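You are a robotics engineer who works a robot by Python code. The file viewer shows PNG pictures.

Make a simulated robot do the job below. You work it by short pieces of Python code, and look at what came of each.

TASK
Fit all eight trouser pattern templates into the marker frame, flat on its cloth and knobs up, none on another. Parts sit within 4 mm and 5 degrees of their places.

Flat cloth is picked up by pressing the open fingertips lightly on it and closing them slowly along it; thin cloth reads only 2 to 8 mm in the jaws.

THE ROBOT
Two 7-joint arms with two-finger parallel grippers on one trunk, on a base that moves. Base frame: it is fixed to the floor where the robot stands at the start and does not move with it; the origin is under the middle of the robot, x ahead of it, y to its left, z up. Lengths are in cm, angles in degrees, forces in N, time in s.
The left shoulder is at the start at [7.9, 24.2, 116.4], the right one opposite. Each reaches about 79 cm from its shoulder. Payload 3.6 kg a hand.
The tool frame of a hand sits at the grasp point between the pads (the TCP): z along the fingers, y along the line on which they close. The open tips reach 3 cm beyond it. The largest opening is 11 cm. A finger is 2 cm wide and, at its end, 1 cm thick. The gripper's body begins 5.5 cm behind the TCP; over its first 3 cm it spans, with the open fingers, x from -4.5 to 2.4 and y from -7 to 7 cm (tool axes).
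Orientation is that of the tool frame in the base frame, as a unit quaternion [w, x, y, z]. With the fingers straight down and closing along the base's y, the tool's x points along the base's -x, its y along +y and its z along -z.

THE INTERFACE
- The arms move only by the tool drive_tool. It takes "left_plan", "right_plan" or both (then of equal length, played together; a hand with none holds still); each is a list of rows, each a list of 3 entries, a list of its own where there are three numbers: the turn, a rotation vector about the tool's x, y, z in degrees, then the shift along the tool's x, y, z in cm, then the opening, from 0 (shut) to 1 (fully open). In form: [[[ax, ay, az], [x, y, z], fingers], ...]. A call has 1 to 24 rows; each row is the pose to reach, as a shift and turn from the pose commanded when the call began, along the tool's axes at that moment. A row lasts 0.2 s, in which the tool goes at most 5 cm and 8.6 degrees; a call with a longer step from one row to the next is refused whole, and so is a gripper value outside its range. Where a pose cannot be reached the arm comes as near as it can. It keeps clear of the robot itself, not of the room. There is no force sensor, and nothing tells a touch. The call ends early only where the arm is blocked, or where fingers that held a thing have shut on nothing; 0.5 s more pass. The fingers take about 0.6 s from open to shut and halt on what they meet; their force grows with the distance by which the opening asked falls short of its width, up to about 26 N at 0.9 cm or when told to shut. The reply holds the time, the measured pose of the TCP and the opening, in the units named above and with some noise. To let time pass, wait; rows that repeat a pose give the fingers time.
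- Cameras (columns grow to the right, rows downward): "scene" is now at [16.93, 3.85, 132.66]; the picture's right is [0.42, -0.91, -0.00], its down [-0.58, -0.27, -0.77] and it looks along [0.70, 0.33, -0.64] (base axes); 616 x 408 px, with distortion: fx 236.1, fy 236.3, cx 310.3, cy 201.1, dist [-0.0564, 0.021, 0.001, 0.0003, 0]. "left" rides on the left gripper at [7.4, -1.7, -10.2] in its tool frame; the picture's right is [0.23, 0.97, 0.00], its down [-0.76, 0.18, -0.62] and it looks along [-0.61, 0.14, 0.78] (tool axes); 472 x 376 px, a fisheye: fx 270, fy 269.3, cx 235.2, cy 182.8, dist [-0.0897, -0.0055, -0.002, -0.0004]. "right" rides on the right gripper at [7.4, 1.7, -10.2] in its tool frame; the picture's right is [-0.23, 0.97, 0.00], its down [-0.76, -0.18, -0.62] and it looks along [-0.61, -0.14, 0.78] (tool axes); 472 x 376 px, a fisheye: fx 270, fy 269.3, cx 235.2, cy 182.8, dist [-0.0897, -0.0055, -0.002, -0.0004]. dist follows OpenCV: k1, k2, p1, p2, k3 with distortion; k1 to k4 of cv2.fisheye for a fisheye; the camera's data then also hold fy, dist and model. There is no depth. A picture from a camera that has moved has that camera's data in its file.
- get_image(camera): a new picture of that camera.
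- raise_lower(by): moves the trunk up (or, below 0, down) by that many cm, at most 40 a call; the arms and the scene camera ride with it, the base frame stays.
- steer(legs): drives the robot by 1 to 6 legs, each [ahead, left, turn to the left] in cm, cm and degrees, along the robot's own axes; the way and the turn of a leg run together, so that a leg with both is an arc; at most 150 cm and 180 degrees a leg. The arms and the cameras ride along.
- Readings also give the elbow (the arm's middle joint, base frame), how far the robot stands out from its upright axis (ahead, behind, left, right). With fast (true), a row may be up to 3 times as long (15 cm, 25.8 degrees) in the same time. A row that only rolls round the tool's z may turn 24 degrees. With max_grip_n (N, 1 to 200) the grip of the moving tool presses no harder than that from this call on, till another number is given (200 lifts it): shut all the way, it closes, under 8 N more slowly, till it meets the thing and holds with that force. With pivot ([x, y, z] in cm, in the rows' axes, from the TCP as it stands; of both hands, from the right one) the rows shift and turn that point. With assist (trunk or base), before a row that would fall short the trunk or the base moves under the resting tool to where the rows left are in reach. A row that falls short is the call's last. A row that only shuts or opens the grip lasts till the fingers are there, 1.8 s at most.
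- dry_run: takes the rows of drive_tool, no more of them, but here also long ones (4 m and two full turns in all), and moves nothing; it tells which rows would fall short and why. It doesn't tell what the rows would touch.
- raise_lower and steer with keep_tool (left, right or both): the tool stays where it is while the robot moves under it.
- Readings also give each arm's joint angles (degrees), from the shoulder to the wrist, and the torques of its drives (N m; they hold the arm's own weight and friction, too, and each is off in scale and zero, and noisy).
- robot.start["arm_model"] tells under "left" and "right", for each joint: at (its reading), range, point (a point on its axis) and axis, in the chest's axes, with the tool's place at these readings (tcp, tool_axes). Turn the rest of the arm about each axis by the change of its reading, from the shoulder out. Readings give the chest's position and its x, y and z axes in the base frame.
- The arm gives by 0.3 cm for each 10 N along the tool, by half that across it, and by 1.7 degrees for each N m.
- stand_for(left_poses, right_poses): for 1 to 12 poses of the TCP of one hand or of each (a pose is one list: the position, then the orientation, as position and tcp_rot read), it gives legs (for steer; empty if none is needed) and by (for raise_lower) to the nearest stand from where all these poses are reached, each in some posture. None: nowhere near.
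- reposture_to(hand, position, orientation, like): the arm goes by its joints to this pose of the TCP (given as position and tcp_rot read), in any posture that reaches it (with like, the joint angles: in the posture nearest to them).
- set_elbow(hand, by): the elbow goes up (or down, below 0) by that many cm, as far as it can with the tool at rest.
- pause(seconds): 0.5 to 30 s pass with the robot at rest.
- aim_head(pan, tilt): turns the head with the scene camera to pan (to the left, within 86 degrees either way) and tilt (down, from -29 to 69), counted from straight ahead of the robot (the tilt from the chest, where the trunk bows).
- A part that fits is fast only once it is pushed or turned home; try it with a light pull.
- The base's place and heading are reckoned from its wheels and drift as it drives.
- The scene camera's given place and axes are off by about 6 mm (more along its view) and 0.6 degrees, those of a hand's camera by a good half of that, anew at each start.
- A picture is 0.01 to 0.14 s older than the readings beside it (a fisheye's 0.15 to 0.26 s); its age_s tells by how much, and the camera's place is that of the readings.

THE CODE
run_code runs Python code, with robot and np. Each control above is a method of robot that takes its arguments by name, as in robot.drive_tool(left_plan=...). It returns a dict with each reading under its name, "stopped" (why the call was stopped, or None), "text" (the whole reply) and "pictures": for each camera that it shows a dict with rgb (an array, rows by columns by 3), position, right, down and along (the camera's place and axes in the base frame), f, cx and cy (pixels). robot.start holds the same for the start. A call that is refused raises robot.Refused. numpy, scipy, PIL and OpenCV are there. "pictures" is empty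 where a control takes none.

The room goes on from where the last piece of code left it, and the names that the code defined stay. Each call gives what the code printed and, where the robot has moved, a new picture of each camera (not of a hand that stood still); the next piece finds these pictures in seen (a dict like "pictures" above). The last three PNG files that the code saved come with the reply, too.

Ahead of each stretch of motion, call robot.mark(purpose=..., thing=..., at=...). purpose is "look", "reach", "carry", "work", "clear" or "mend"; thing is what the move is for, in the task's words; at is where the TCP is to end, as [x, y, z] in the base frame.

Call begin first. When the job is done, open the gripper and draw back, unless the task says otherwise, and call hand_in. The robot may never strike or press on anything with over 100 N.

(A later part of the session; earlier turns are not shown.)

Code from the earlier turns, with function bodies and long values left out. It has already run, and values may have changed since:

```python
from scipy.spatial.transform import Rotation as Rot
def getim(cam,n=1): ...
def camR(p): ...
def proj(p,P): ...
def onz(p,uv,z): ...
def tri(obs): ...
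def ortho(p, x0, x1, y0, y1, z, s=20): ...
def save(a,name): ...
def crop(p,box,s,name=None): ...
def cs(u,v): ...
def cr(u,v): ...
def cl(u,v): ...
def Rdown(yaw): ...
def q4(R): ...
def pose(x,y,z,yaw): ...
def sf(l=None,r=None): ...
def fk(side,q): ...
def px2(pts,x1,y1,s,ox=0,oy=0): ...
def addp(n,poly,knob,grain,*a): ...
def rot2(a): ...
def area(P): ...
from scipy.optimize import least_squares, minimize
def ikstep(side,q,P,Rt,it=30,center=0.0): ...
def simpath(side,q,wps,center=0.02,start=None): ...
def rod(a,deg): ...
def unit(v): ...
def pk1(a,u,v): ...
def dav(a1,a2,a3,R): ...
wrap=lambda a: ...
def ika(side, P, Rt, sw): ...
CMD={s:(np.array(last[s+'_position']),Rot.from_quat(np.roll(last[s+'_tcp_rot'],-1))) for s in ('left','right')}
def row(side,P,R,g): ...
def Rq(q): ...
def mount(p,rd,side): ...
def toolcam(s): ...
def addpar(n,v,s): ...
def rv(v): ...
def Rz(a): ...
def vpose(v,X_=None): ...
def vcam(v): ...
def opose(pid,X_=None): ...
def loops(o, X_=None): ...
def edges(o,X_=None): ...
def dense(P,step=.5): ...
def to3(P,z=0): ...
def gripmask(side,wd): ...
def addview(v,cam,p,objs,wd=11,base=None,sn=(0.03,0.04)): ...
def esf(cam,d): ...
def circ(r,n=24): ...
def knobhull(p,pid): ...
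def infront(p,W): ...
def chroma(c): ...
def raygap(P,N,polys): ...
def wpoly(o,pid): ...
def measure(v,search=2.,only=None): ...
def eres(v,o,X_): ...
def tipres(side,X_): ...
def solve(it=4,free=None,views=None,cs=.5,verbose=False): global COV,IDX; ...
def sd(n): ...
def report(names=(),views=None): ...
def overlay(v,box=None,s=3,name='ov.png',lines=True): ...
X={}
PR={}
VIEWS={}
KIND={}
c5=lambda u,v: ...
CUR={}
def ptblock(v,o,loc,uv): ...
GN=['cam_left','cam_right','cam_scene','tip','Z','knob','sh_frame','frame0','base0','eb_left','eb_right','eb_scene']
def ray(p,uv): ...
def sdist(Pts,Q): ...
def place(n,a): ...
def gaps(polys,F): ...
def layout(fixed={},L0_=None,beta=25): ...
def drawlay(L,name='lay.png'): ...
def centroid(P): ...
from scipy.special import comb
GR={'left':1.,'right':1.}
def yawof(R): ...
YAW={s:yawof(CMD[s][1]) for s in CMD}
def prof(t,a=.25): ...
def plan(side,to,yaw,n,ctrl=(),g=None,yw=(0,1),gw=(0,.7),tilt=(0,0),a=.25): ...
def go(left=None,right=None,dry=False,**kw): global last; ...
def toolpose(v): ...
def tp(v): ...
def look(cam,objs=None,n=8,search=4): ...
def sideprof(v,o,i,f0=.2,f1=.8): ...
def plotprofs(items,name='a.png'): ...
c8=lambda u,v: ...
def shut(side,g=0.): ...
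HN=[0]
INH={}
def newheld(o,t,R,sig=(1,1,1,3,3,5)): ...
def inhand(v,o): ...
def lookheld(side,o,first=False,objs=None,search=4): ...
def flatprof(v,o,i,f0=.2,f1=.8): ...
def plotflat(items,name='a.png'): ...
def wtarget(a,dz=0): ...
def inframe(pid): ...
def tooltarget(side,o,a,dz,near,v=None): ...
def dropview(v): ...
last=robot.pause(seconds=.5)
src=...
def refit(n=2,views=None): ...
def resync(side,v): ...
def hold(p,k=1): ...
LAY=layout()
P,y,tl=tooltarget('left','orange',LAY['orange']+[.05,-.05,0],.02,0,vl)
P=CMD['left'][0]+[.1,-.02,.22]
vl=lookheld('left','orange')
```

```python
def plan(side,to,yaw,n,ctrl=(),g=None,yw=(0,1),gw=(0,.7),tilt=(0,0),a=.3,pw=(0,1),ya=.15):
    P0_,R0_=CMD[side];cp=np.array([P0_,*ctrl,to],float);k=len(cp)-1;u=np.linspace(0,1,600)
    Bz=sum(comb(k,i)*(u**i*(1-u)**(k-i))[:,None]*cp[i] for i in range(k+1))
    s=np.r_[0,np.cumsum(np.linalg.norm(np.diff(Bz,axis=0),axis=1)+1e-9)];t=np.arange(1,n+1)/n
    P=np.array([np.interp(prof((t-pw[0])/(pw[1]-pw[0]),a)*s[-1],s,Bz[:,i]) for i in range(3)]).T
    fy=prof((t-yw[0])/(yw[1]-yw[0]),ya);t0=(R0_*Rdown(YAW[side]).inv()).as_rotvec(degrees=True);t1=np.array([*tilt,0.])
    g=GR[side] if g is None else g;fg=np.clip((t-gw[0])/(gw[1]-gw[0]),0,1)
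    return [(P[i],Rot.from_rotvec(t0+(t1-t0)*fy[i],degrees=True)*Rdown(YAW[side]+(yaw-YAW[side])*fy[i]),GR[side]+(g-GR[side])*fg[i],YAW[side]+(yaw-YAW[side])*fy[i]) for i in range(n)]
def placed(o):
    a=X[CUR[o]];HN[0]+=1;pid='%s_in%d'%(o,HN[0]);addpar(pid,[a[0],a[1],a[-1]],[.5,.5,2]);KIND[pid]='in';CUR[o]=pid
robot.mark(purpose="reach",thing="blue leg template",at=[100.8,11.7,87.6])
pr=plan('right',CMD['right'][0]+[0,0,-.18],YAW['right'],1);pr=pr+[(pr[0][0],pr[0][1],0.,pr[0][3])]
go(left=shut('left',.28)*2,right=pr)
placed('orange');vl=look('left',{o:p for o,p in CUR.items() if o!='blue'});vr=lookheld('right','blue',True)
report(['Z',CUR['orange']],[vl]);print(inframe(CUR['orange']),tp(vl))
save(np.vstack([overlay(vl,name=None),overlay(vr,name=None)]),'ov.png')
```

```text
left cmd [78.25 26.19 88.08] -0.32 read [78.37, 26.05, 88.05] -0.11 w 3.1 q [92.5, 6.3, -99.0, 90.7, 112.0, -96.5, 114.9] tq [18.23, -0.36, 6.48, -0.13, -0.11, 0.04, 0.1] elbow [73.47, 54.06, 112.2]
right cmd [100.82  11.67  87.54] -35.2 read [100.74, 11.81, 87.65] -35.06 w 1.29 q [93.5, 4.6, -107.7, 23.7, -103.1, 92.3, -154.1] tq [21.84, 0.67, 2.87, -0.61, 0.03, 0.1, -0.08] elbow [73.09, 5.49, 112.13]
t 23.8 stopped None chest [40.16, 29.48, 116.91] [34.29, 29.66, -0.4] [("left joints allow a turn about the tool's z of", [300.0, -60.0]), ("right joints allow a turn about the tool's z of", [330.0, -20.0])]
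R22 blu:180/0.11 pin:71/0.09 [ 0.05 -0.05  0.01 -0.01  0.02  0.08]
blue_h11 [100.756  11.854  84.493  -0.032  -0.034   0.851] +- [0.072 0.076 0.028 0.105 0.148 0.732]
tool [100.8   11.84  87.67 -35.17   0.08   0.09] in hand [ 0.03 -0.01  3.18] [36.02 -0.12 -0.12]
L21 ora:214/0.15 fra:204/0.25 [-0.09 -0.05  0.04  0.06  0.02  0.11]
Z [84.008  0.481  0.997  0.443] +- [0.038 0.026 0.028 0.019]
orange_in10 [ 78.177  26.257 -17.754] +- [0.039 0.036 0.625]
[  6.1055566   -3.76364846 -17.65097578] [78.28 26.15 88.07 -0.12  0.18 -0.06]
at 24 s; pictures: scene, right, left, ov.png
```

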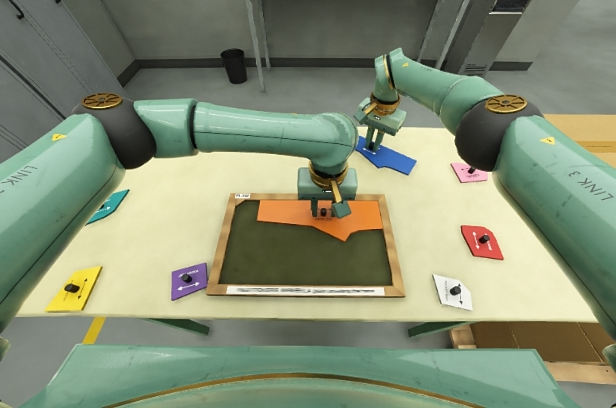

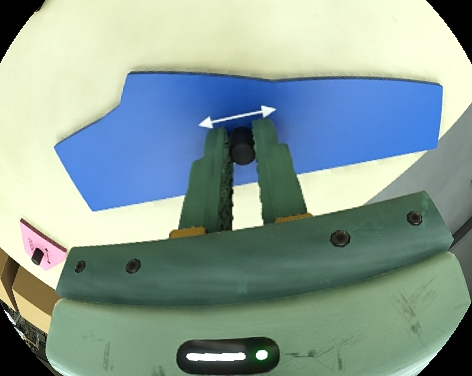

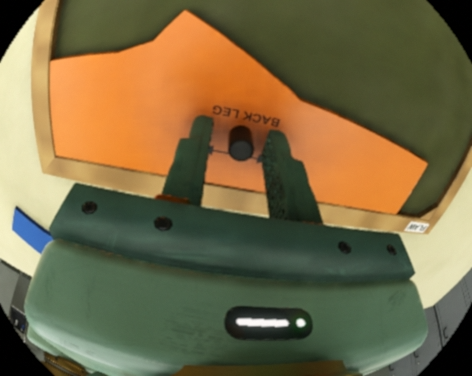

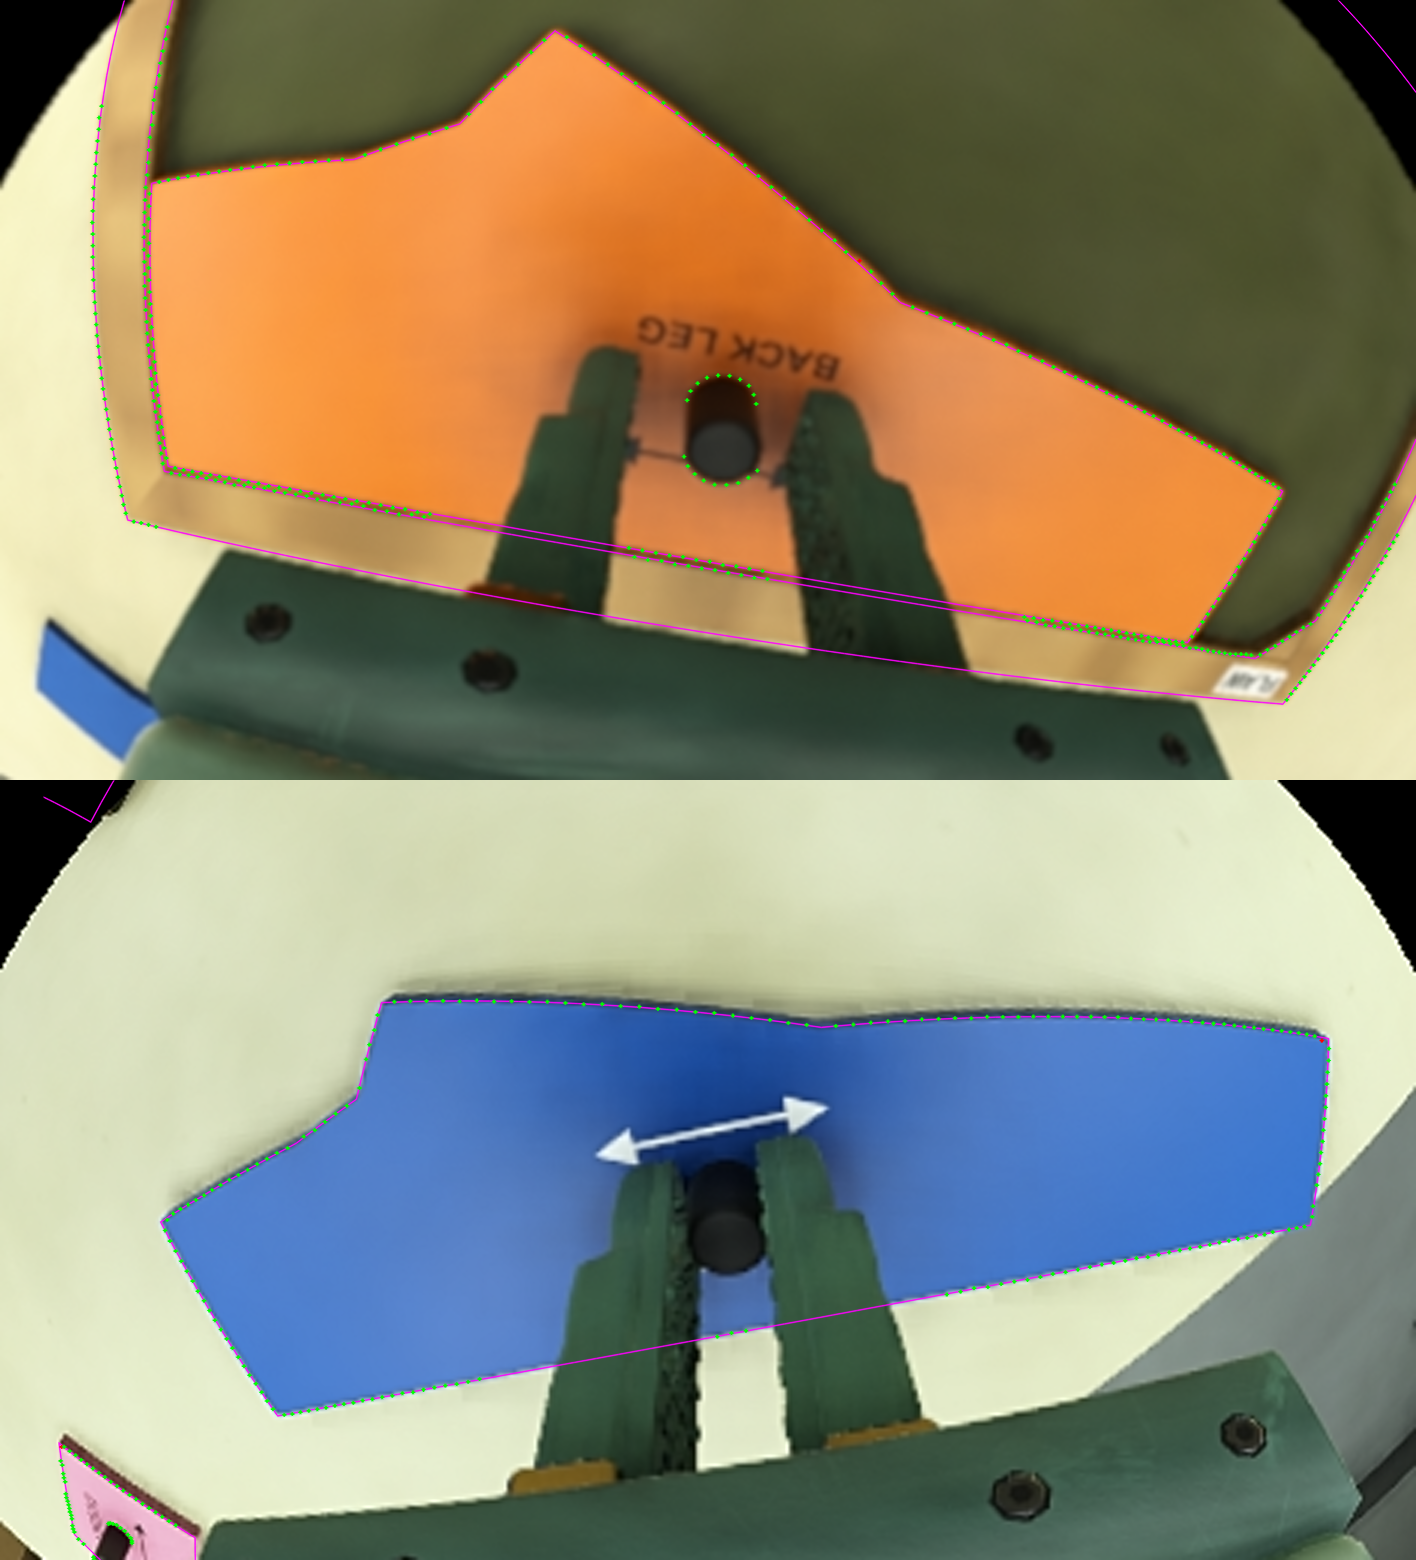

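```python
WO=.105
def wall():
    a,b,cx,cy,w=X['sh_frame'];a-=WO;b-=WO;cx-=WO*.586;cy-=WO*.586
    return np.array([[a,b-cy],[a,-b],[-a,-b],[-a,b],[a-cx,b]])
def layout(fixed={},beta=30):
    L=dict(LAY);L.update(fixed);ns=[n for n in L if n not in fixed];F=wall()
    def f(x,b):
        for i,n in enumerate(ns): L[n]=x[3*i:3*i+3]*[1,1,10]
        g=np.concatenate([g+(.05 if k[1]=='frame' else 0) for k,g in gaps({n:place(n,L[n]) for n in L},F).items()]); return np.exp(-b*(np.clip(g,-.5,2)-.15)/2)
    x=least_squares(f,np.concatenate([np.array(L[n])/[1,1,10] for n in ns]),args=(beta,),max_nfev=40).x
    f(x,beta);return {n:np.array(L[n]) for n in L}
def showgaps(L,only=None): print({k[0][:3]+'-'+k[1][:3]:round(float(g.min()),2) for k,g in gaps({n:place(n,L[n]) for n in L},wall()).items() if g.min()<.9 and (only is None or only in k)})
def fixedin(): 
    d={o:inframe(p) for o,p in CUR.items() if KIND[p]=='in'}
    for o in d: d[o][2]=LAY[o][2]+wrap(d[o][2]-LAY[o][2])
    return d
LAY=layout();NOM=dict(LAY);showgaps(LAY);print({n:LAY[n].round(2).tolist() for n in LAY})
P,y,tl=tooltarget('right','blue',LAY['blue']+[.42,-.42,0],.35,-180);print(P,y,tl)
c=CMD['right'][0];cL=CMD['left'][0]
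pr=hold(plan('right',P,y,23,ctrl=[c+[0,0,7],c*.8+P*.2+[0,0,4],c*.3+P*.7+[0,0,4],P+[0,0,5.5],P+[0,0,5]],yw=(.03,.9),ya=.12))
pl=plan('left',(68,57,95),-140,23,ctrl=[cL+[0,0,9],cL+[0,3,8],(74,50,96)],g=.6,gw=(.3,.7),pw=(0,.75),yw=(.13,1),ya=.12)
go(left=pl,right=pr,dry=True)
```

```text
{'ora-fra': 0.04, 'ora-tea': 0.14, 'ora-yel': 0.12, 'ora-pin': 0.15, 'ora-red': 0.17, 'ora-whi': 0.17, 'blu-fra': 0.04, 'blu-tea': 0.17, 'blu-yel': 0.14, 'blu-pur': 0.15, 'blu-pin': 0.15, 'blu-red': 0.15, 'tea-fra': 0.07, 'tea-pur': 0.14, 'tea-pin': 0.14, 'yel-pin': 0.14, 'yel-red': 0.15, 'pur-fra': 0.06, 'red-fra': 0.06, 'red-whi': 0.13, 'whi-fra': 0.06}
{'orange': [6.09, -3.73, -17.69], 'blue': [-6.66, 4.21, -144.25], 'teal': [-1.45, -12.28, 152.68], 'yellow': [0.64, 5.18, 80.74], 'purple': [-7.13, -13.56, 162.81], 'pink': [-1.04, -2.46, -12.11], 'red': [0.2, 13.16, -81.07], 'white': [6.55, 14.14, 103.75]}
[65.80053288 33.8192228  88.46272201] -180.37322981546345 [-0.02608923 -0.16645207]
DRY every row is in reach
left [[78.2, 26.2, 88.4, -0.3, 0.3], [78.2, 26.2, 89.3, -0.3, 0.3], [78.2, 26.4, 90.8, -0.3, 0.3], [78.2, 27.0, 92.8, -2.0, 0.3], [77.9, 29.0, 94.5, -7.0, 0.3], [77.3, 31.9, 95.4, -14.7, 0.3], [76.6, 34.9, 95.7, -22.6, 0.3], [75.9, 38.0, 95.8, -30.5, 0.3], [75.0, 41.0, 95.9, -38.5, 0.4], [74.1, 43.9, 95.8, -46.4, 0.4], [73.1, 46.9, 95.7, -54.3, 0.4], [72.0, 49.8, 95.6, -62.3, 0.5], [70.8, 52.4, 95.4, -70.2, 0.5], [69.8, 54.4, 95.3, -78.1, 0.5], [68.9, 55.8, 95.1, -86.1, 0.6], [68.3, 56.6, 95.0, -94.0, 0.6], [68.0, 57.0, 95.0, -101.9, 0.6], [68.0, 57.0, 95.0, -109.9, 0.6], [68.0, 57.0, 95.0, -117.8, 0.6], [68.0, 57.0, 95.0, -125.7, 0.6], [68.0, 57.0, 95.0, -133.4, 0.6], [68.0, 57.0, 95.0, -138.3, 0.6], [68.0, 57.0, 95.0, -140.0, 0.6], [68.0, 57.0, 95.0, -140.0, 0.6]]
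right [[100.8, 11.7, 87.8, -35.4, 0.0], [100.8, 11.7, 88.4, -38.1, 0.0], [100.5, 11.9, 89.4, -44.4, 0.0], [99.7, 12.4, 90.5, -52.6, 0.0], [98.3, 13.3, 91.3, -60.8, 0.0], [96.4, 14.5, 91.8, -69.1, 0.0], [94.1, 15.9, 92.1, -77.3, 0.0], [91.7, 17.5, 92.3, -85.6, 0.0], [89.2, 19.0, 92.4, -93.8, 0.0], [86.8, 20.6, 92.5, -102.1, 0.0], [84.3, 22.1, 92.6, -110.3, 0.0], [81.9, 23.6, 92.6, -118.5, 0.0], [79.4, 25.2, 92.7, -126.8, 0.0], [77.0, 26.7, 92.8, -135.0, 0.0], [74.6, 28.3, 92.8, -143.3, 0.0], [72.1, 29.8, 92.8, -151.5, 0.0], [69.8, 31.3, 92.7, -159.8, 0.0], [67.9, 32.5, 92.4, -168.0, 0.0], [66.4, 33.4, 91.6, -175.4, 0.0], [65.9, 33.8, 90.3, -179.5, 0.0], [65.8, 33.8, 89.3, -180.4, 0.0], [65.8, 33.8, 88.7, -180.4, 0.0], [65.8, 33.8, 88.5, -180.4, 0.0], [65.8, 33.8, 88.5, -180.4, 0.0]]
at 24 s; pictures: scene
```

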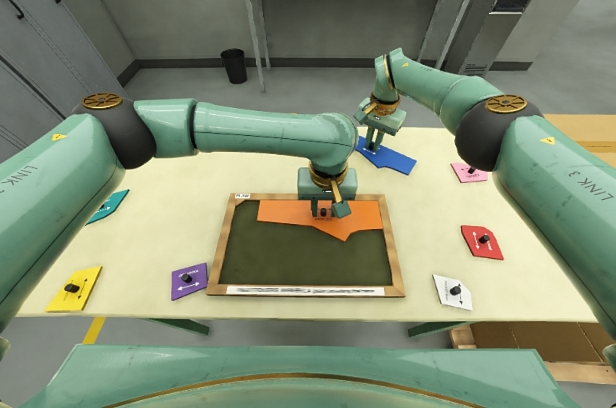

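```python
pl=plan('left',(68,57,95),-140,23,ctrl=[cL+[0,0,9],cL+[0,3,8],(74,50,96)],g=.6,gw=(.3,.7),pw=(0,.85),yw=(.13,1),ya=.12,a=.25)
def mind(a,b): 
    n=max(len(a),len(b));return min(np.linalg.norm(a[min(i,len(a)-1)][0][:2]-b[min(i,len(b)-1)][0][:2]) for i in range(n)).round(1)
print(mind(pl,pr))
robot.mark(purpose="carry",thing="blue leg template",at=P.round(1).tolist())
go(left=pl,right=pr)
if not last['stopped']:
    vr=lookheld('right','blue');vl=look('left');print(inframe(CUR['blue']),LAY['blue']);report(GN,[vl,vr])
    save(np.vstack([overlay(vl,name=None),overlay(vr,name=None)]),'ov.png')
```

```text
23.0
left cmd [68. 57. 95.] -140.0 read [68.05, 56.91, 95.04] -139.65 w 6.55 q [77.8, 71.8, -72.2, 140.0, 121.0, -113.9, -35.0] tq [10.65, 1.67, 5.3, -0.32, -0.09, -0.03, 0.11] elbow [53.94, 82.42, 112.67]
right cmd [65.8  33.82 88.46] -180.37 read [65.82, 34.04, 88.54] 179.54 w 1.29 q [85.0, 4.4, -94.9, 112.3, -140.7, 109.4, 73.6] tq [14.13, -0.33, 7.16, 2.87, -0.12, 0.06, 0.01] elbow [72.28, 5.98, 108.32]
t 29.1 stopped None chest [40.13, 29.53, 116.92] [34.28, 29.67, -0.4] [("left joints allow a turn about the tool's z of", [160.0, -210.0]), ("right joints allow a turn about the tool's z of", [110.0, -260.0])]
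R23 ora:23/0.13 blu:183/0.11 yel:18/0.15 pur:67/0.12 fra:83/0.40 [ 0.05 -0.08 -0.05 -0.04 -0.1   0.02]
blue_h12 [  65.899   33.971   85.372    0.126   -0.25  -144.536] +- [0.039 0.041 0.034 0.099 0.197 0.715]
tool [ 65.89  33.99  88.57 179.53  -0.09   0.19] in hand [0.02 0.02 3.2 ] [35.93  0.49  0.09]
[  -6.17644509    3.89915278 -144.44285393] [  -6.66013408    4.20779366 -144.24991624]
L24 ora:125/0.10 blu:10/0.15 yel:59/0.10 pur:79/0.16 pin:22/0.38 fra:280/0.33 [ 0.03 -0.07 -0.11 -0.24 -0.01 -0.06]
R23 ora:23/0.13 blu:183/0.11 yel:18/0.14 pur:67/0.12 fra:83/0.43 [ 0.05 -0.09 -0.05 -0.03 -0.09  0.02]
cam_left [-0.118  0.404 -0.297  0.258 -0.211  0.321] +- [0.019 0.027 0.038 0.059 0.058 0.059]
cam_right [-0.336  0.138  0.618  0.151 -0.052 -0.099] +- [0.024 0.031 0.039 0.084 0.077 0.068]
cam_scene [ 0.388  0.584 -1.292  0.099 -0.151 -0.439] +- [0.054 0.048 0.061 0.035 0.049 0.051]
tip [0.066 3.019 0.956] +- [0.014 0.039 0.009]
Z [84.01   0.477  1.007  0.451] +- [0.037 0.026 0.027 0.014]
knob [0.694 1.745 0.69 ] +- [0.007 0.017 0.009]
sh_frame [10.074 17.041  2.033  2.061  1.941] +- [0.014 0.019 0.044 0.043 0.008]
frame0 [72.061 30.054 -0.116] +- [0.032 0.029 0.059]
base0 [-0.158  0.287 -0.15 ] +- [0.063 0.07  0.046]
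eb_left [ 0.165 -0.178] +- [0.025 0.057]
eb_right [ 0.066 -0.124] +- [0.025 0.05 ]
eb_scene [ 0.051 -0.182] +- [0.017 0.033]
at 29 s; pictures: scene, right, left, ov.png
```

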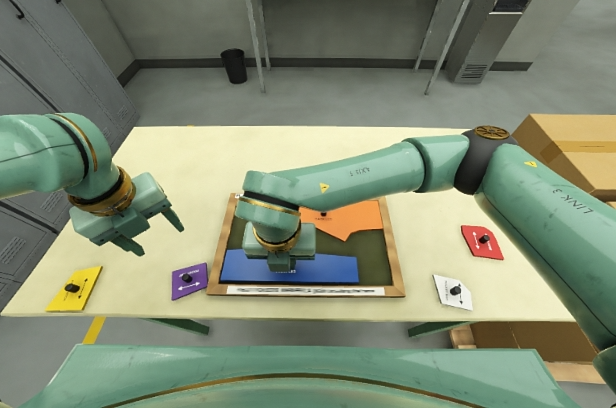

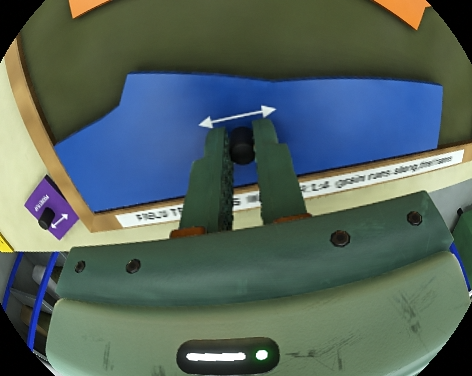

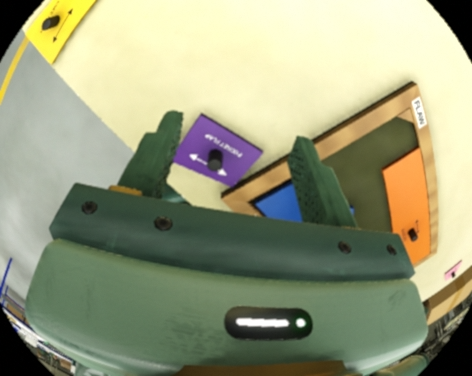

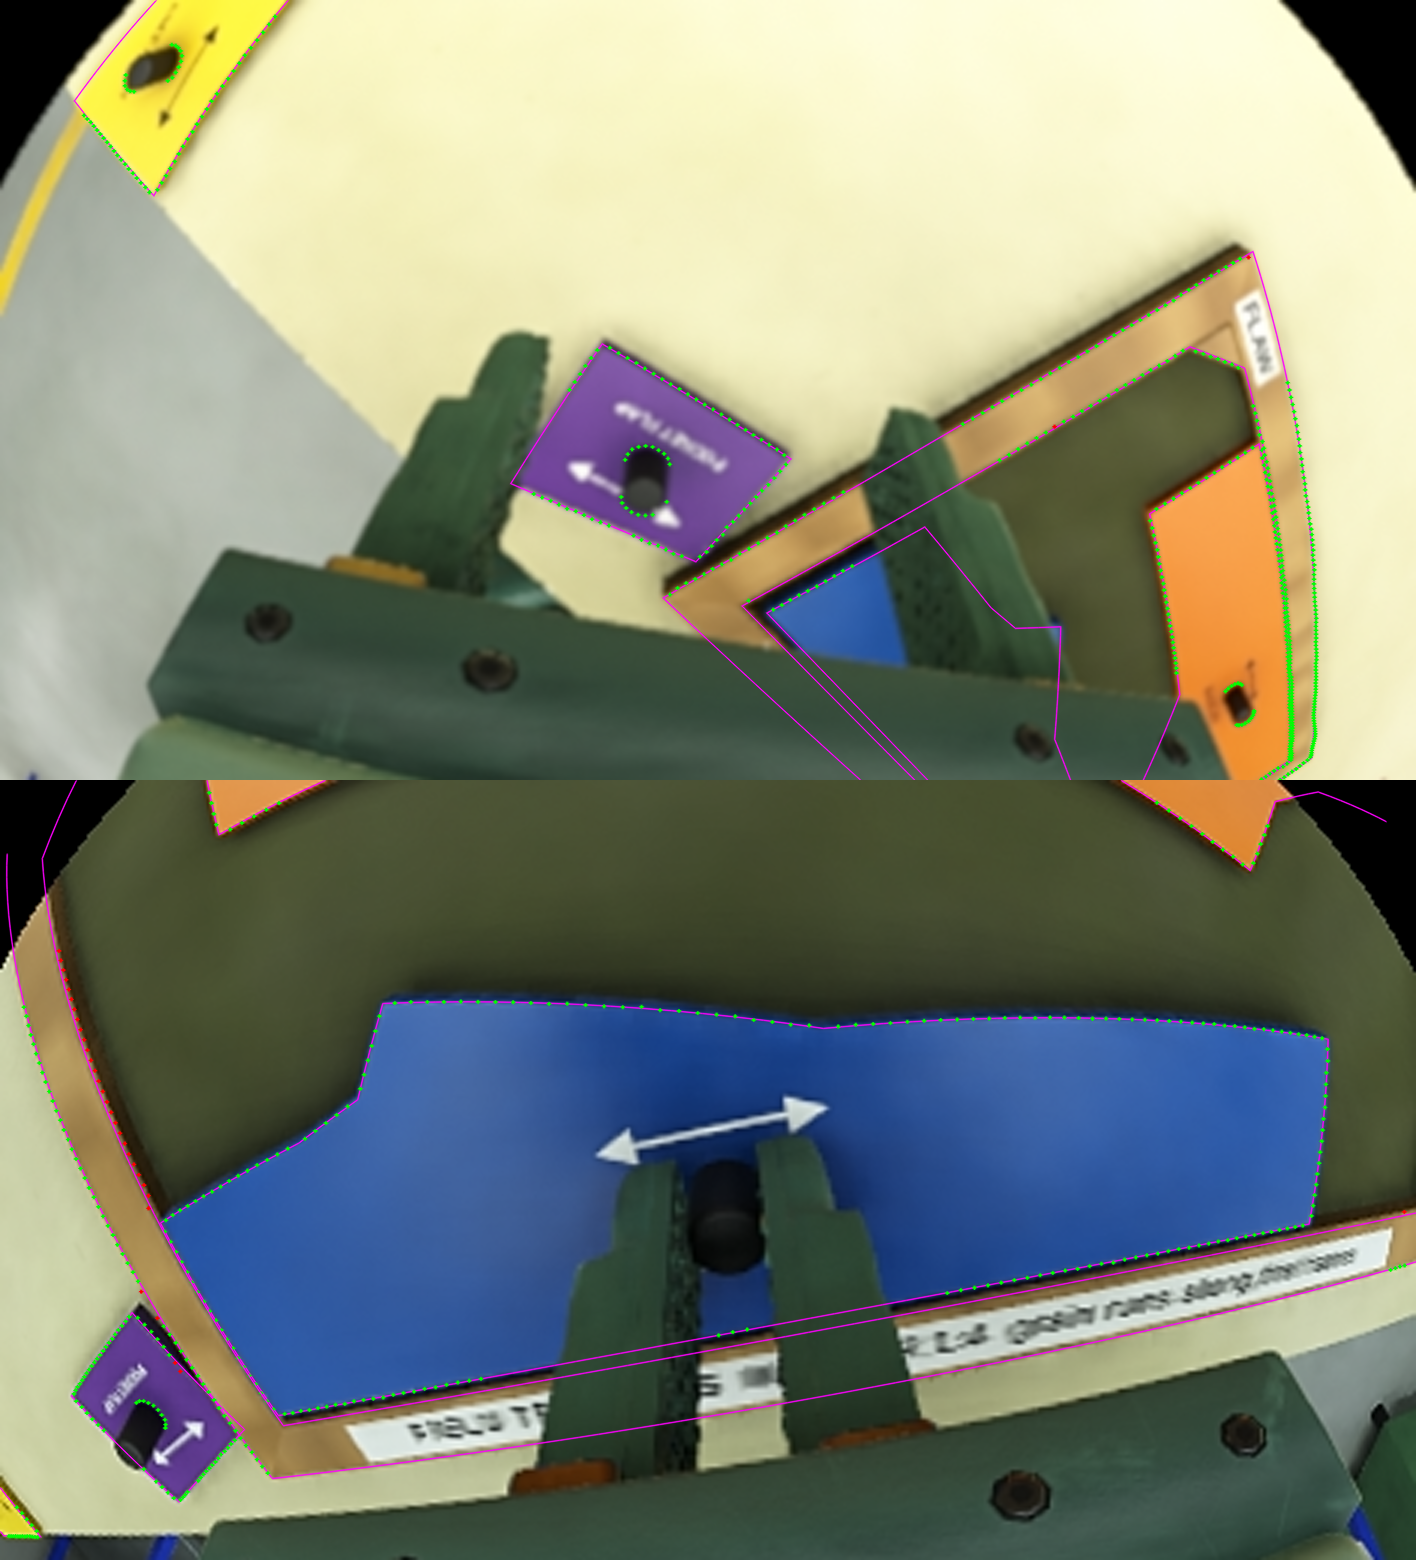

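```python
src=src.replace("    return e*M['sc']-np.where(i<0,X_['eb_'+VIEWS[v]['cam']][1],X_['eb_'+VIEWS[v]['cam']][0])","    e=e*M['sc']-np.where(i<0,X_['eb_'+VIEWS[v]['cam']][1],X_['eb_'+VIEWS[v]['cam']][0])\n    return e*np.where(i<5,np.minimum(1,1.5/M['sc']),1) if o=='frame' else e");exec(src)
def wall():
    a,b,cx,cy,w=X['sh_frame'];a+=w-2.046;b+=w-2.046;cx=cy=1.98
    return np.array([[a,b-cy],[a,-b],[-a,-b],[-a,b],[a-cx,b]])
solve(3);report(GN,[vl,vr]);LAY=layout();NOM=dict(LAY);showgaps(LAY);print(fixedin(),LAY['orange'],inframe(CUR['blue']),LAY['blue'])
INH['blue']=inhand(vr,'blue')
P,y,tl=tooltarget('right','blue',LAY['blue']+[-.11,.11,0],.03,-180,vr);print(P,y,tl)
robot.mark(purpose="carry",thing="blue leg template",at=P.round(1).tolist())
c=CMD['right'][0]
go(right=hold(plan('right',P,y,4,ctrl=[(c+P)/2-[0,0,.08]],a=.4,yw=(0,.7),tilt=tl*.5)))
vr=lookheld('right','blue');print(inframe(CUR['blue']),LAY['blue']);crop(VIEWS[vr]['p'],(0,0,472,260),3,'r.png')
```

```text
L24 ora:125/0.11 blu:10/0.14 yel:59/0.10 pur:79/0.15 pin:22/0.34 fra:280/0.18 [ 0.03 -0.07 -0.1  -0.13 -0.04 -0.07]
R23 ora:23/0.09 blu:183/0.11 yel:18/0.09 pur:67/0.12 fra:83/0.17 [ 0.08 -0.07 -0.05 -0.02 -0.03  0.  ]
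cam_left [-0.134  0.363 -0.309  0.115 -0.159  0.328] +- [0.019 0.028 0.038 0.063 0.059 0.06 ]
cam_right [-0.339  0.128  0.604  0.116 -0.046 -0.077] +- [0.024 0.031 0.039 0.084 0.078 0.068]
cam_scene [ 0.351  0.598 -1.297  0.115 -0.137 -0.425] +- [0.055 0.049 0.062 0.036 0.05  0.051]
tip [0.07  3.024 0.958] +- [0.014 0.04  0.009]
Z [84.02   0.475  1.014  0.433] +- [0.037 0.026 0.027 0.015]
knob [0.695 1.745 0.69 ] +- [0.007 0.017 0.009]
sh_frame [10.063 17.03   2.004  2.018  1.947] +- [0.017 0.021 0.13  0.129 0.013]
frame0 [72.059 30.091 -0.137] +- [0.032 0.03  0.061]
base0 [-0.161  0.316 -0.153] +- [0.064 0.071 0.046]
eb_left [ 0.166 -0.18 ] +- [0.03  0.058]
eb_right [ 0.065 -0.123] +- [0.03 0.05]
eb_scene [ 0.045 -0.182] +- [0.019 0.033]
{'ora-fra': 0.03, 'ora-tea': 0.12, 'ora-yel': 0.1, 'ora-pin': 0.15, 'ora-red': 0.15, 'ora-whi': 0.13, 'blu-fra': 0.04, 'blu-tea': 0.17, 'blu-yel': 0.14, 'blu-pur': 0.11, 'blu-pin': 0.15, 'blu-red': 0.14, 'tea-fra': 0.06, 'tea-pur': 0.11, 'tea-pin': 0.12, 'yel-pin': 0.11, 'yel-red': 0.12, 'pur-fra': 0.03, 'red-fra': 0.05, 'red-whi': 0.12, 'whi-fra': 0.06}
{'orange': array([  6.1312486 ,  -3.81555647, -17.60951783])} [  6.09034512  -3.73633746 -17.67378937] [  -6.164597      3.87986472 -144.44218069] [  -6.66561698    4.22731851 -144.27537052]
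[65.19965868 34.28777341 88.03580372] -180.20675719794917 [-0.1724533   0.16314939]
right cmd [65.2  34.29 88.04] -180.21 read [65.18, 34.34, 88.09] 179.66 w 1.29 q [84.3, 3.4, -95.5, 112.2, -141.4, 109.3, 74.6] tq [13.86, -1.22, 7.54, 2.73, 0.2, 0.01, 0.0] elbow [72.0, 6.55, 107.98]
t 30.1 stopped None chest [40.15, 29.52, 116.92] [34.28, 29.66, -0.4] [("right joints allow a turn about the tool's z of", [110.0, -270.0])]
R25 ora:13/0.02 blu:168/0.10 yel:14/0.07 pur:68/0.08 fra:115/0.12 [ 0.09 -0.11  0.08 -0.08  0.05 -0.19]
blue_h13 [  65.335   34.325   84.97     0.197    0.189 -144.65 ] +- [0.035 0.039 0.033 0.101 0.206 0.707]
tool [ 65.33  34.35  88.16 179.49  -0.07   0.23] in hand [0.02 0.02 3.19] [35.86  0.19 -0.2 ]
[  -6.72318429    4.20825013 -144.51361897] [  -6.66561698    4.22731851 -144.27537052]
at 30 s; pictures: scene, right, r.png
```

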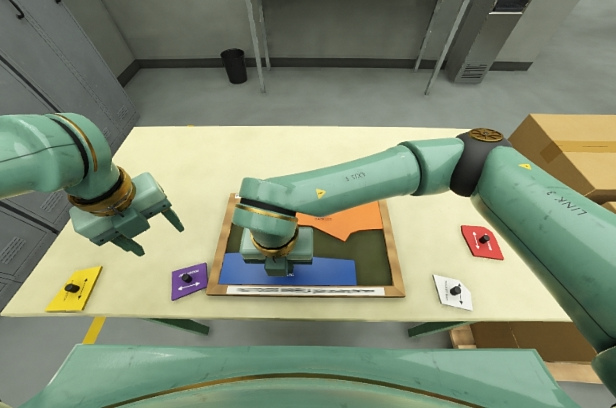

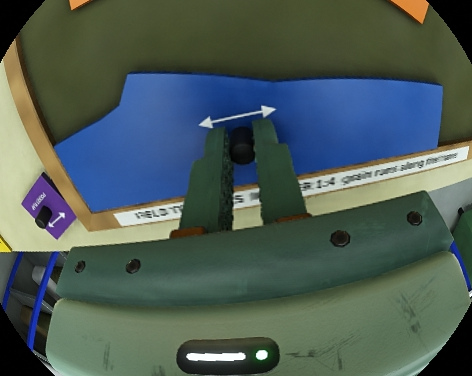

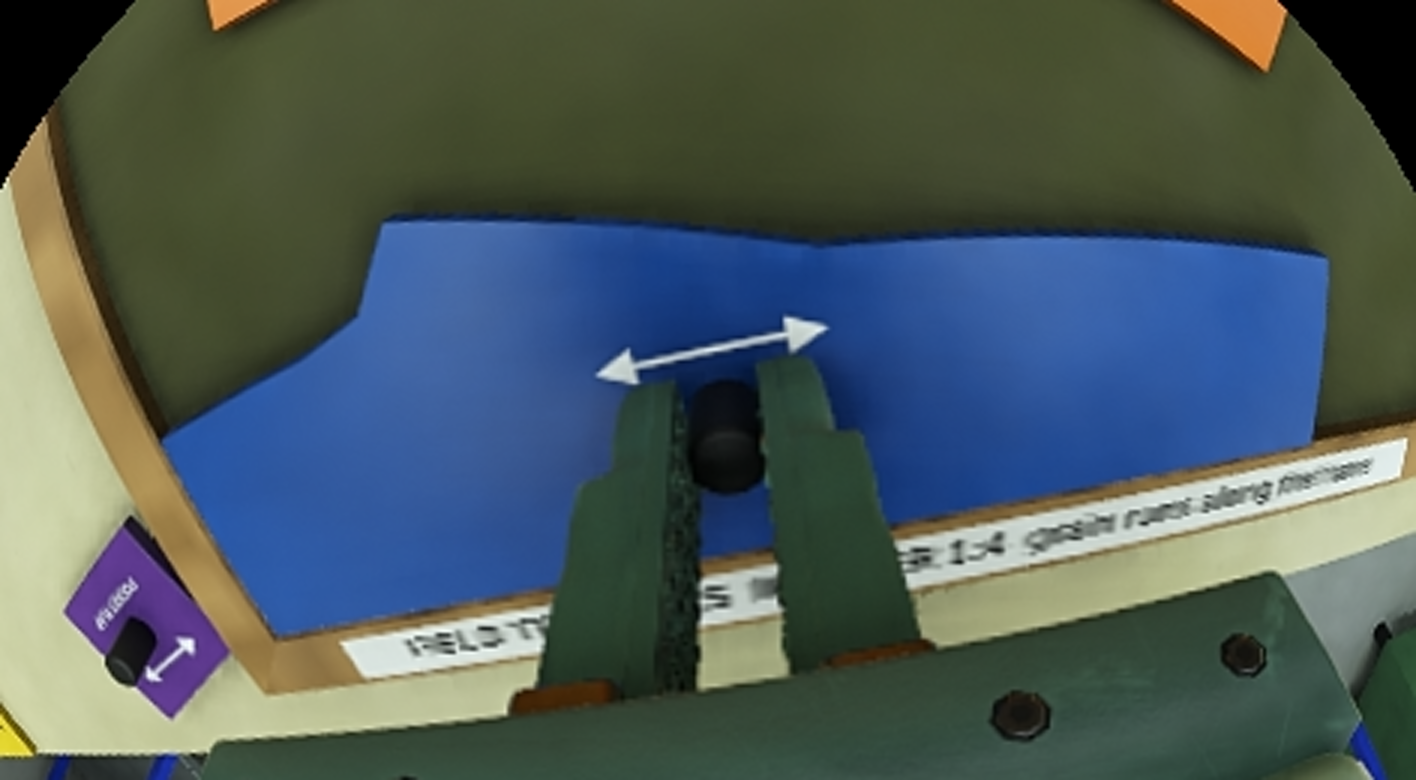

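```python
P=CMD['right'][0]+[.02,.15,0]
go(right=hold(plan('right',P,YAW['right']+.1,2,tilt=tl*.5)))
vr=lookheld('right','blue');print(inframe(CUR['blue']),LAY['blue']);crop(VIEWS[vr]['p'],(0,0,472,260),3,'r.png')
```

```text
right cmd [65.22 34.44 88.04] -180.11 read [65.18, 34.38, 88.11] 179.89 w 1.29 q [84.5, 3.2, -95.6, 112.0, -141.4, 109.3, 74.4] tq [13.66, -2.02, 7.74, 3.59, 0.12, -0.41, -0.13] elbow [72.41, 6.58, 108.1]
t 30.8 stopped None chest [40.15, 29.49, 116.92] [34.28, 29.66, -0.4] [("right joints allow a turn about the tool's z of", [110.0, -270.0])]
R26 ora:11/0.01 blu:180/0.10 yel:13/0.06 pur:69/0.09 fra:136/0.13 [ 0.07  0.   -0.02  0.03 -0.01 -0.1 ]
blue_h14 [  65.282   34.44    84.958    0.085    0.154 -144.435] +- [0.034 0.038 0.032 0.103 0.199 0.7  ]
tool [ 65.27  34.46  88.14 179.68  -0.13   0.19] in hand [0.02 0.01 3.19] [35.89  0.15 -0.16]
[  -6.76856376    4.32403805 -144.30283748] [  -6.66561698    4.22731851 -144.27537052]
at 31 s; pictures: scene, r.png
```

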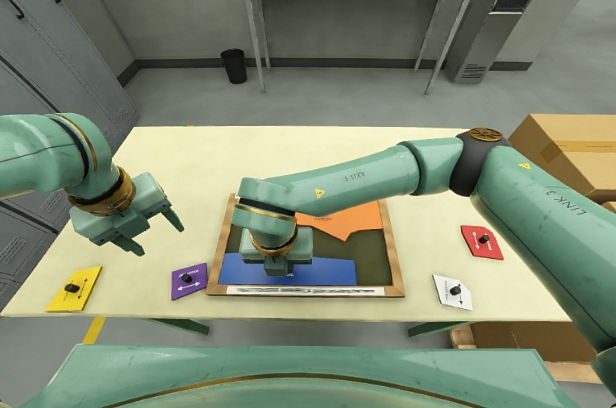

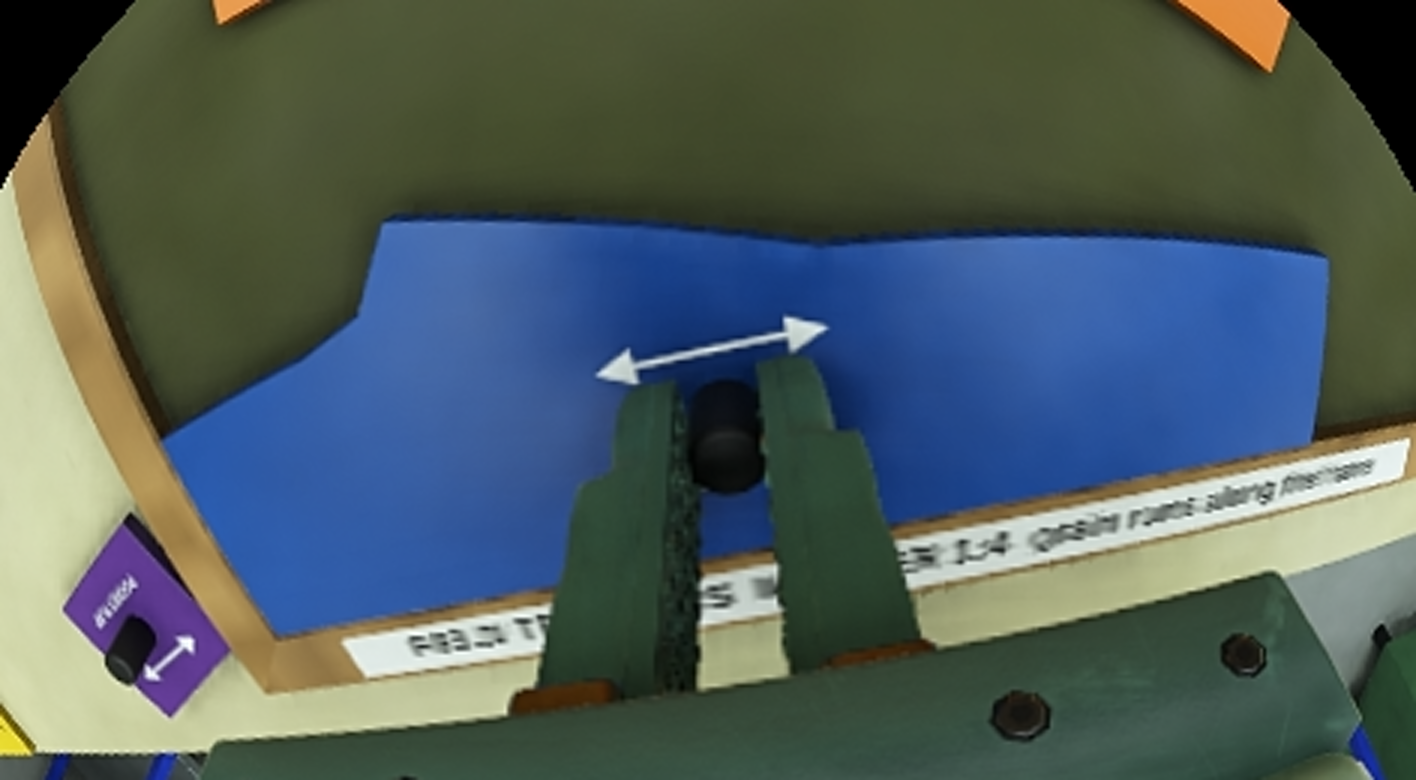

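```python
robot.mark(purpose="clear",thing="blue leg template",at=[65.2,34.4,97])
go(right=shut('right',.3));placed('blue')
last=robot.raise_lower(by=9,keep_tool='left');print(last['text'])
Rc=np.array(last['chest axes']).T; pc=np.array(last['chest position'])
def wall():
    a,b,cx,cy,w=X['sh_frame'];a+=w-2.0;b+=w-1.98;cx=cy=2.0
    return np.array([[a,b-cy],[a,-b],[-a,-b],[-a,b],[a-cx,b]])
vr=look('right');vl=look('left');vs=look('scene');report(GN,[vl,vr,vs]);print(tp(vl),tp(vr),fixedin())
save(np.vstack([overlay(vl,name=None),overlay(vr,name=None)]),'ov.png')
```

```text
right cmd [65.22 34.44 88.04] -180.11 read [65.27, 34.51, 88.16] 179.89 w 3.27 q [84.5, 3.1, -95.6, 111.9, -141.3, 109.4, 74.4] tq [14.27, -0.39, 6.91, 2.76, 0.02, 0.06, -0.07] elbow [72.0, 6.64, 108.33]
t 31.6 stopped None chest [40.12, 29.52, 116.92] [34.28, 29.67, -0.4] [("right joints allow a turn about the tool's z of", [110.0, -270.0])]
t: 33.5
left_position: [68.0, 56.98, 94.81]
left_tcp_rot: [0.002, 0.939, 0.345, 0.001]
left_gripper_width: 6.55
left_joint angles: [59.8, 66.5, -75.3, 129.4, 99.7, -102.1, -45.6]
left_joint torques: [10.74, 2.93, 5.43, 0.85, -0.13, 0.03, 0.05]
left_elbow: [52.07, 81.16, 117.57]
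right_position: [65.16, 34.49, 97.15]
right_tcp_rot: [0.002, 1.0, -0.001, -0.002]
right_gripper_width: 3.27
right_joint angles: [86.7, 3.2, -100.4, 107.6, -131.7, 99.1, 75.6]
right_joint torques: [14.32, -0.67, 6.96, 1.76, -0.02, -0.05, -0.06]
right_elbow: [70.27, 6.47, 120.69]
trunk travel left (down, up): [-37.1, 39.2]
robot x, y, heading: [34.28, 29.67, -0.4]
stands out: [42.6, 32.0, 58.4, 30.2]
chest position: [37.37, 29.36, 125.82]
chest axes: [[0.9959, -0.0021, -0.0909], [0.0021, 1.0, -0.0002], [0.0909, 0.0, 0.9959]]
head pan, tilt: [0.1, 55.0]
L28 ora:125/0.18 blu:13/0.21 yel:58/0.07 pur:81/0.14 pin:25/0.29 fra:288/0.16 [-0.03 -0.01 -0.12 -0.01  0.14 -0.02]
R27 ora:4/0.10 blu:206/0.21 yel:27/0.12 pur:88/0.12 fra:216/0.13 [ 0.02 -0.06 -0.26 -0.19  0.08 -0.02]
S29 ora:61/0.18 blu:8/0.38 tea:11/0.09 yel:46/0.10 pur:42/0.09 pin:41/0.09 red:44/0.12 whi:44/0.11 fra:186/0.12 [ 0.01  0.   -0.02  0.    0.01 -0.01]
cam_left [-0.13   0.348 -0.306  0.11  -0.17   0.334] +- [0.018 0.026 0.035 0.058 0.056 0.057]
cam_right [-0.323  0.108  0.619  0.107 -0.106 -0.037] +- [0.02  0.027 0.034 0.065 0.063 0.06 ]
cam_scene [ 0.34   0.613 -1.309  0.105 -0.138 -0.407] +- [0.05  0.045 0.058 0.034 0.045 0.047]
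tip [0.073 3.049 0.959] +- [0.013 0.037 0.009]
Z [84.013  0.475  1.015  0.42 ] +- [0.036 0.026 0.026 0.011]
knob [0.694 1.74  0.691] +- [0.007 0.014 0.008]
sh_frame [10.065 17.032  2.008  2.02   1.953] +- [0.015 0.019 0.124 0.122 0.012]
frame0 [72.03  30.109 -0.138] +- [0.026 0.026 0.056]
base0 [-0.177  0.309 -0.139] +- [0.059 0.067 0.044]
eb_left [ 0.147 -0.144] +- [0.027 0.051]
eb_right [ 0.073 -0.096] +- [0.027 0.047]
eb_scene [ 0.035 -0.168] +- [0.018 0.03 ]
[  67.99   57.02   94.95 -139.72   -0.17    0.01] [ 65.16  34.52  96.94 179.8   -0.3    0.24] {'orange': array([  6.13818524,  -3.81954258, -17.62234179]), 'blue': array([  -6.74294553,    4.32126868, -144.23286992])}
at 34 s; pictures: scene, right, ov.png
```

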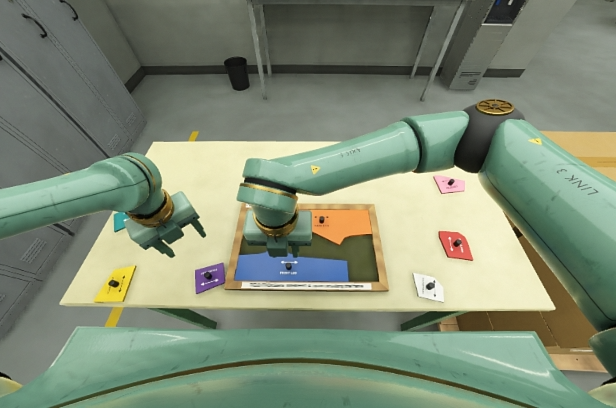

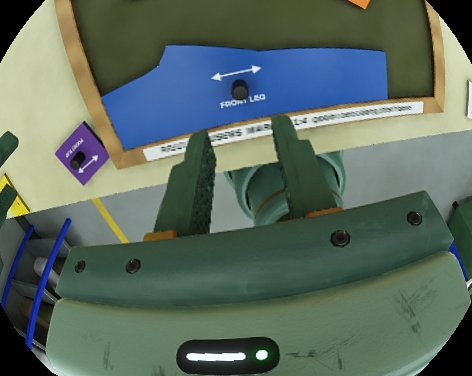

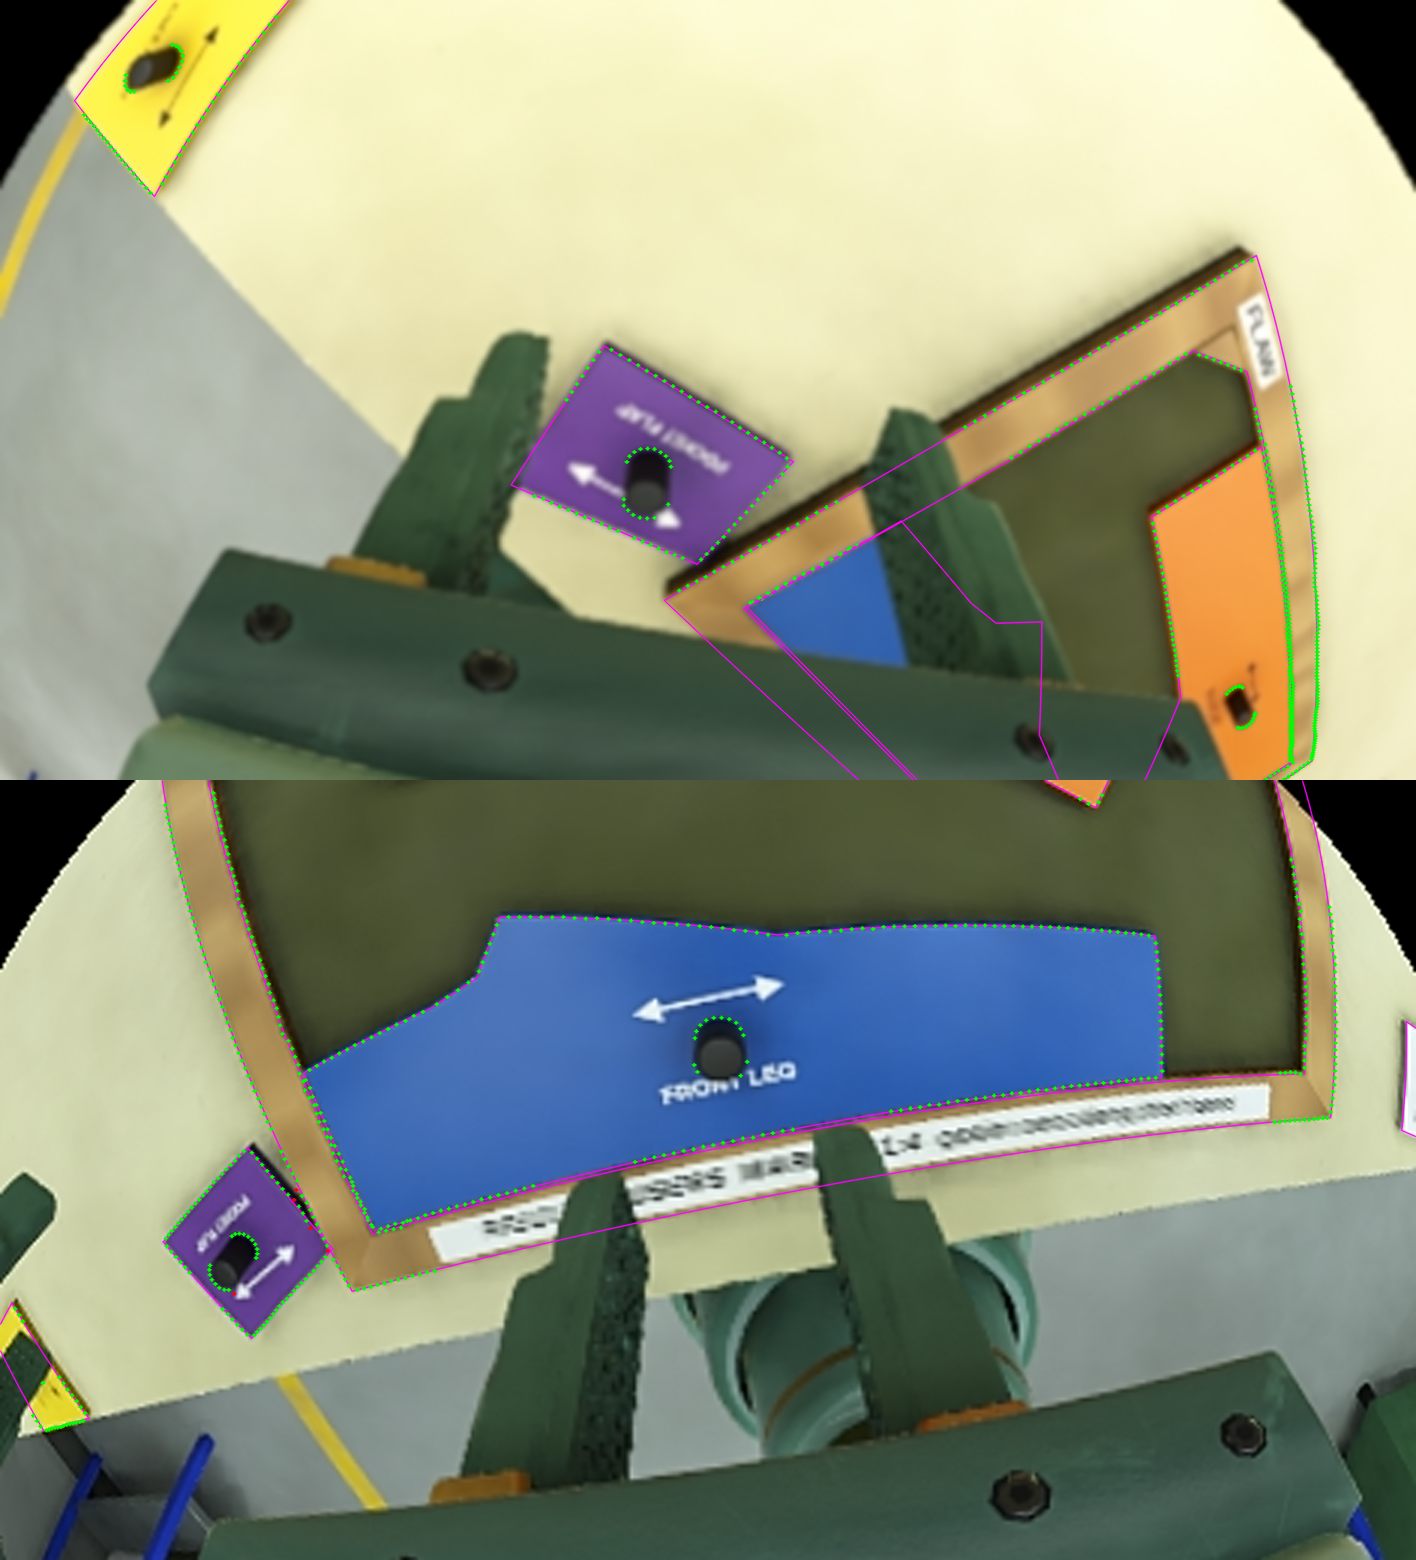

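```python
CMD['right']=(np.array([65.18,34.46,97.06]),CMD['right'][1])
k=opose(CUR['purple'])[0];P=k+[0,0,3.22];print(k)
robot.mark(purpose="reach",thing="purple pocket flap template",at=P.round(1).tolist())
pl=plan('left',P,-140,14,ctrl=[P+[0,0,6],P+[0,0,4]],g=.3,pw=(.15,.9));pr=plan('right',(64,-7,94),-160,14,ctrl=[(67,15,98)],g=.6,gw=(0,.9))
print(mind(pl,pr));go(left=hold(pl),right=pr)
vl=look('left');vr=look('right');report([],[vl,vr]);print(tp(vl),tp(vr),inhand(vl,'purple')[0])
save(np.vstack([overlay(vl,name=None),overlay(vr,name=None)]),'ov.png')
```

```text
[62.84736514 53.38051461 84.48772239]
23.2
left cmd [62.85 53.38 87.71] -140.0 read [63.04, 53.37, 87.81] -139.87 w 3.3 q [49.0, 60.4, -81.6, 131.3, 81.5, -97.5, -37.9] tq [9.99, 3.22, 4.72, 2.06, -0.06, -0.07, 0.1] elbow [52.04, 79.27, 113.08]
right cmd [64. -7. 94.] -160.0 read [64.06, -6.99, 94.0] -160.08 w 6.59 q [95.3, 84.6, -118.3, 130.7, -132.4, 81.4, 6.2] tq [7.41, 0.34, 5.65, 2.66, -0.12, 0.05, 0.01] elbow [44.74, -25.67, 124.24]
t 36.6 stopped None chest [37.38, 29.33, 125.79] [34.28, 29.67, -0.4] [("left joints allow a turn about the tool's z of", [130.0, -210.0]), ("right joints allow a turn about the tool's z of", [160.0, -180.0])]
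L30 ora:119/0.16 blu:37/0.21 pur:56/0.13 fra:174/0.21 [ 0.01 -0.1  -0.05 -0.01  0.02 -0.06]
R31 blu:4/0.35 red:48/0.11 whi:68/0.08 fra:73/0.14 [ 0.07  0.32  0.01  0.23 -0.02 -0.3 ]
[  62.96   53.25   87.82 -140.      0.14    0.08] [  64.1    -6.6    94.19 -160.23    0.5     0.06] [-0.01017438 -0.19035484  3.33814456]
at 37 s; pictures: scene, right, left, ov.png
```

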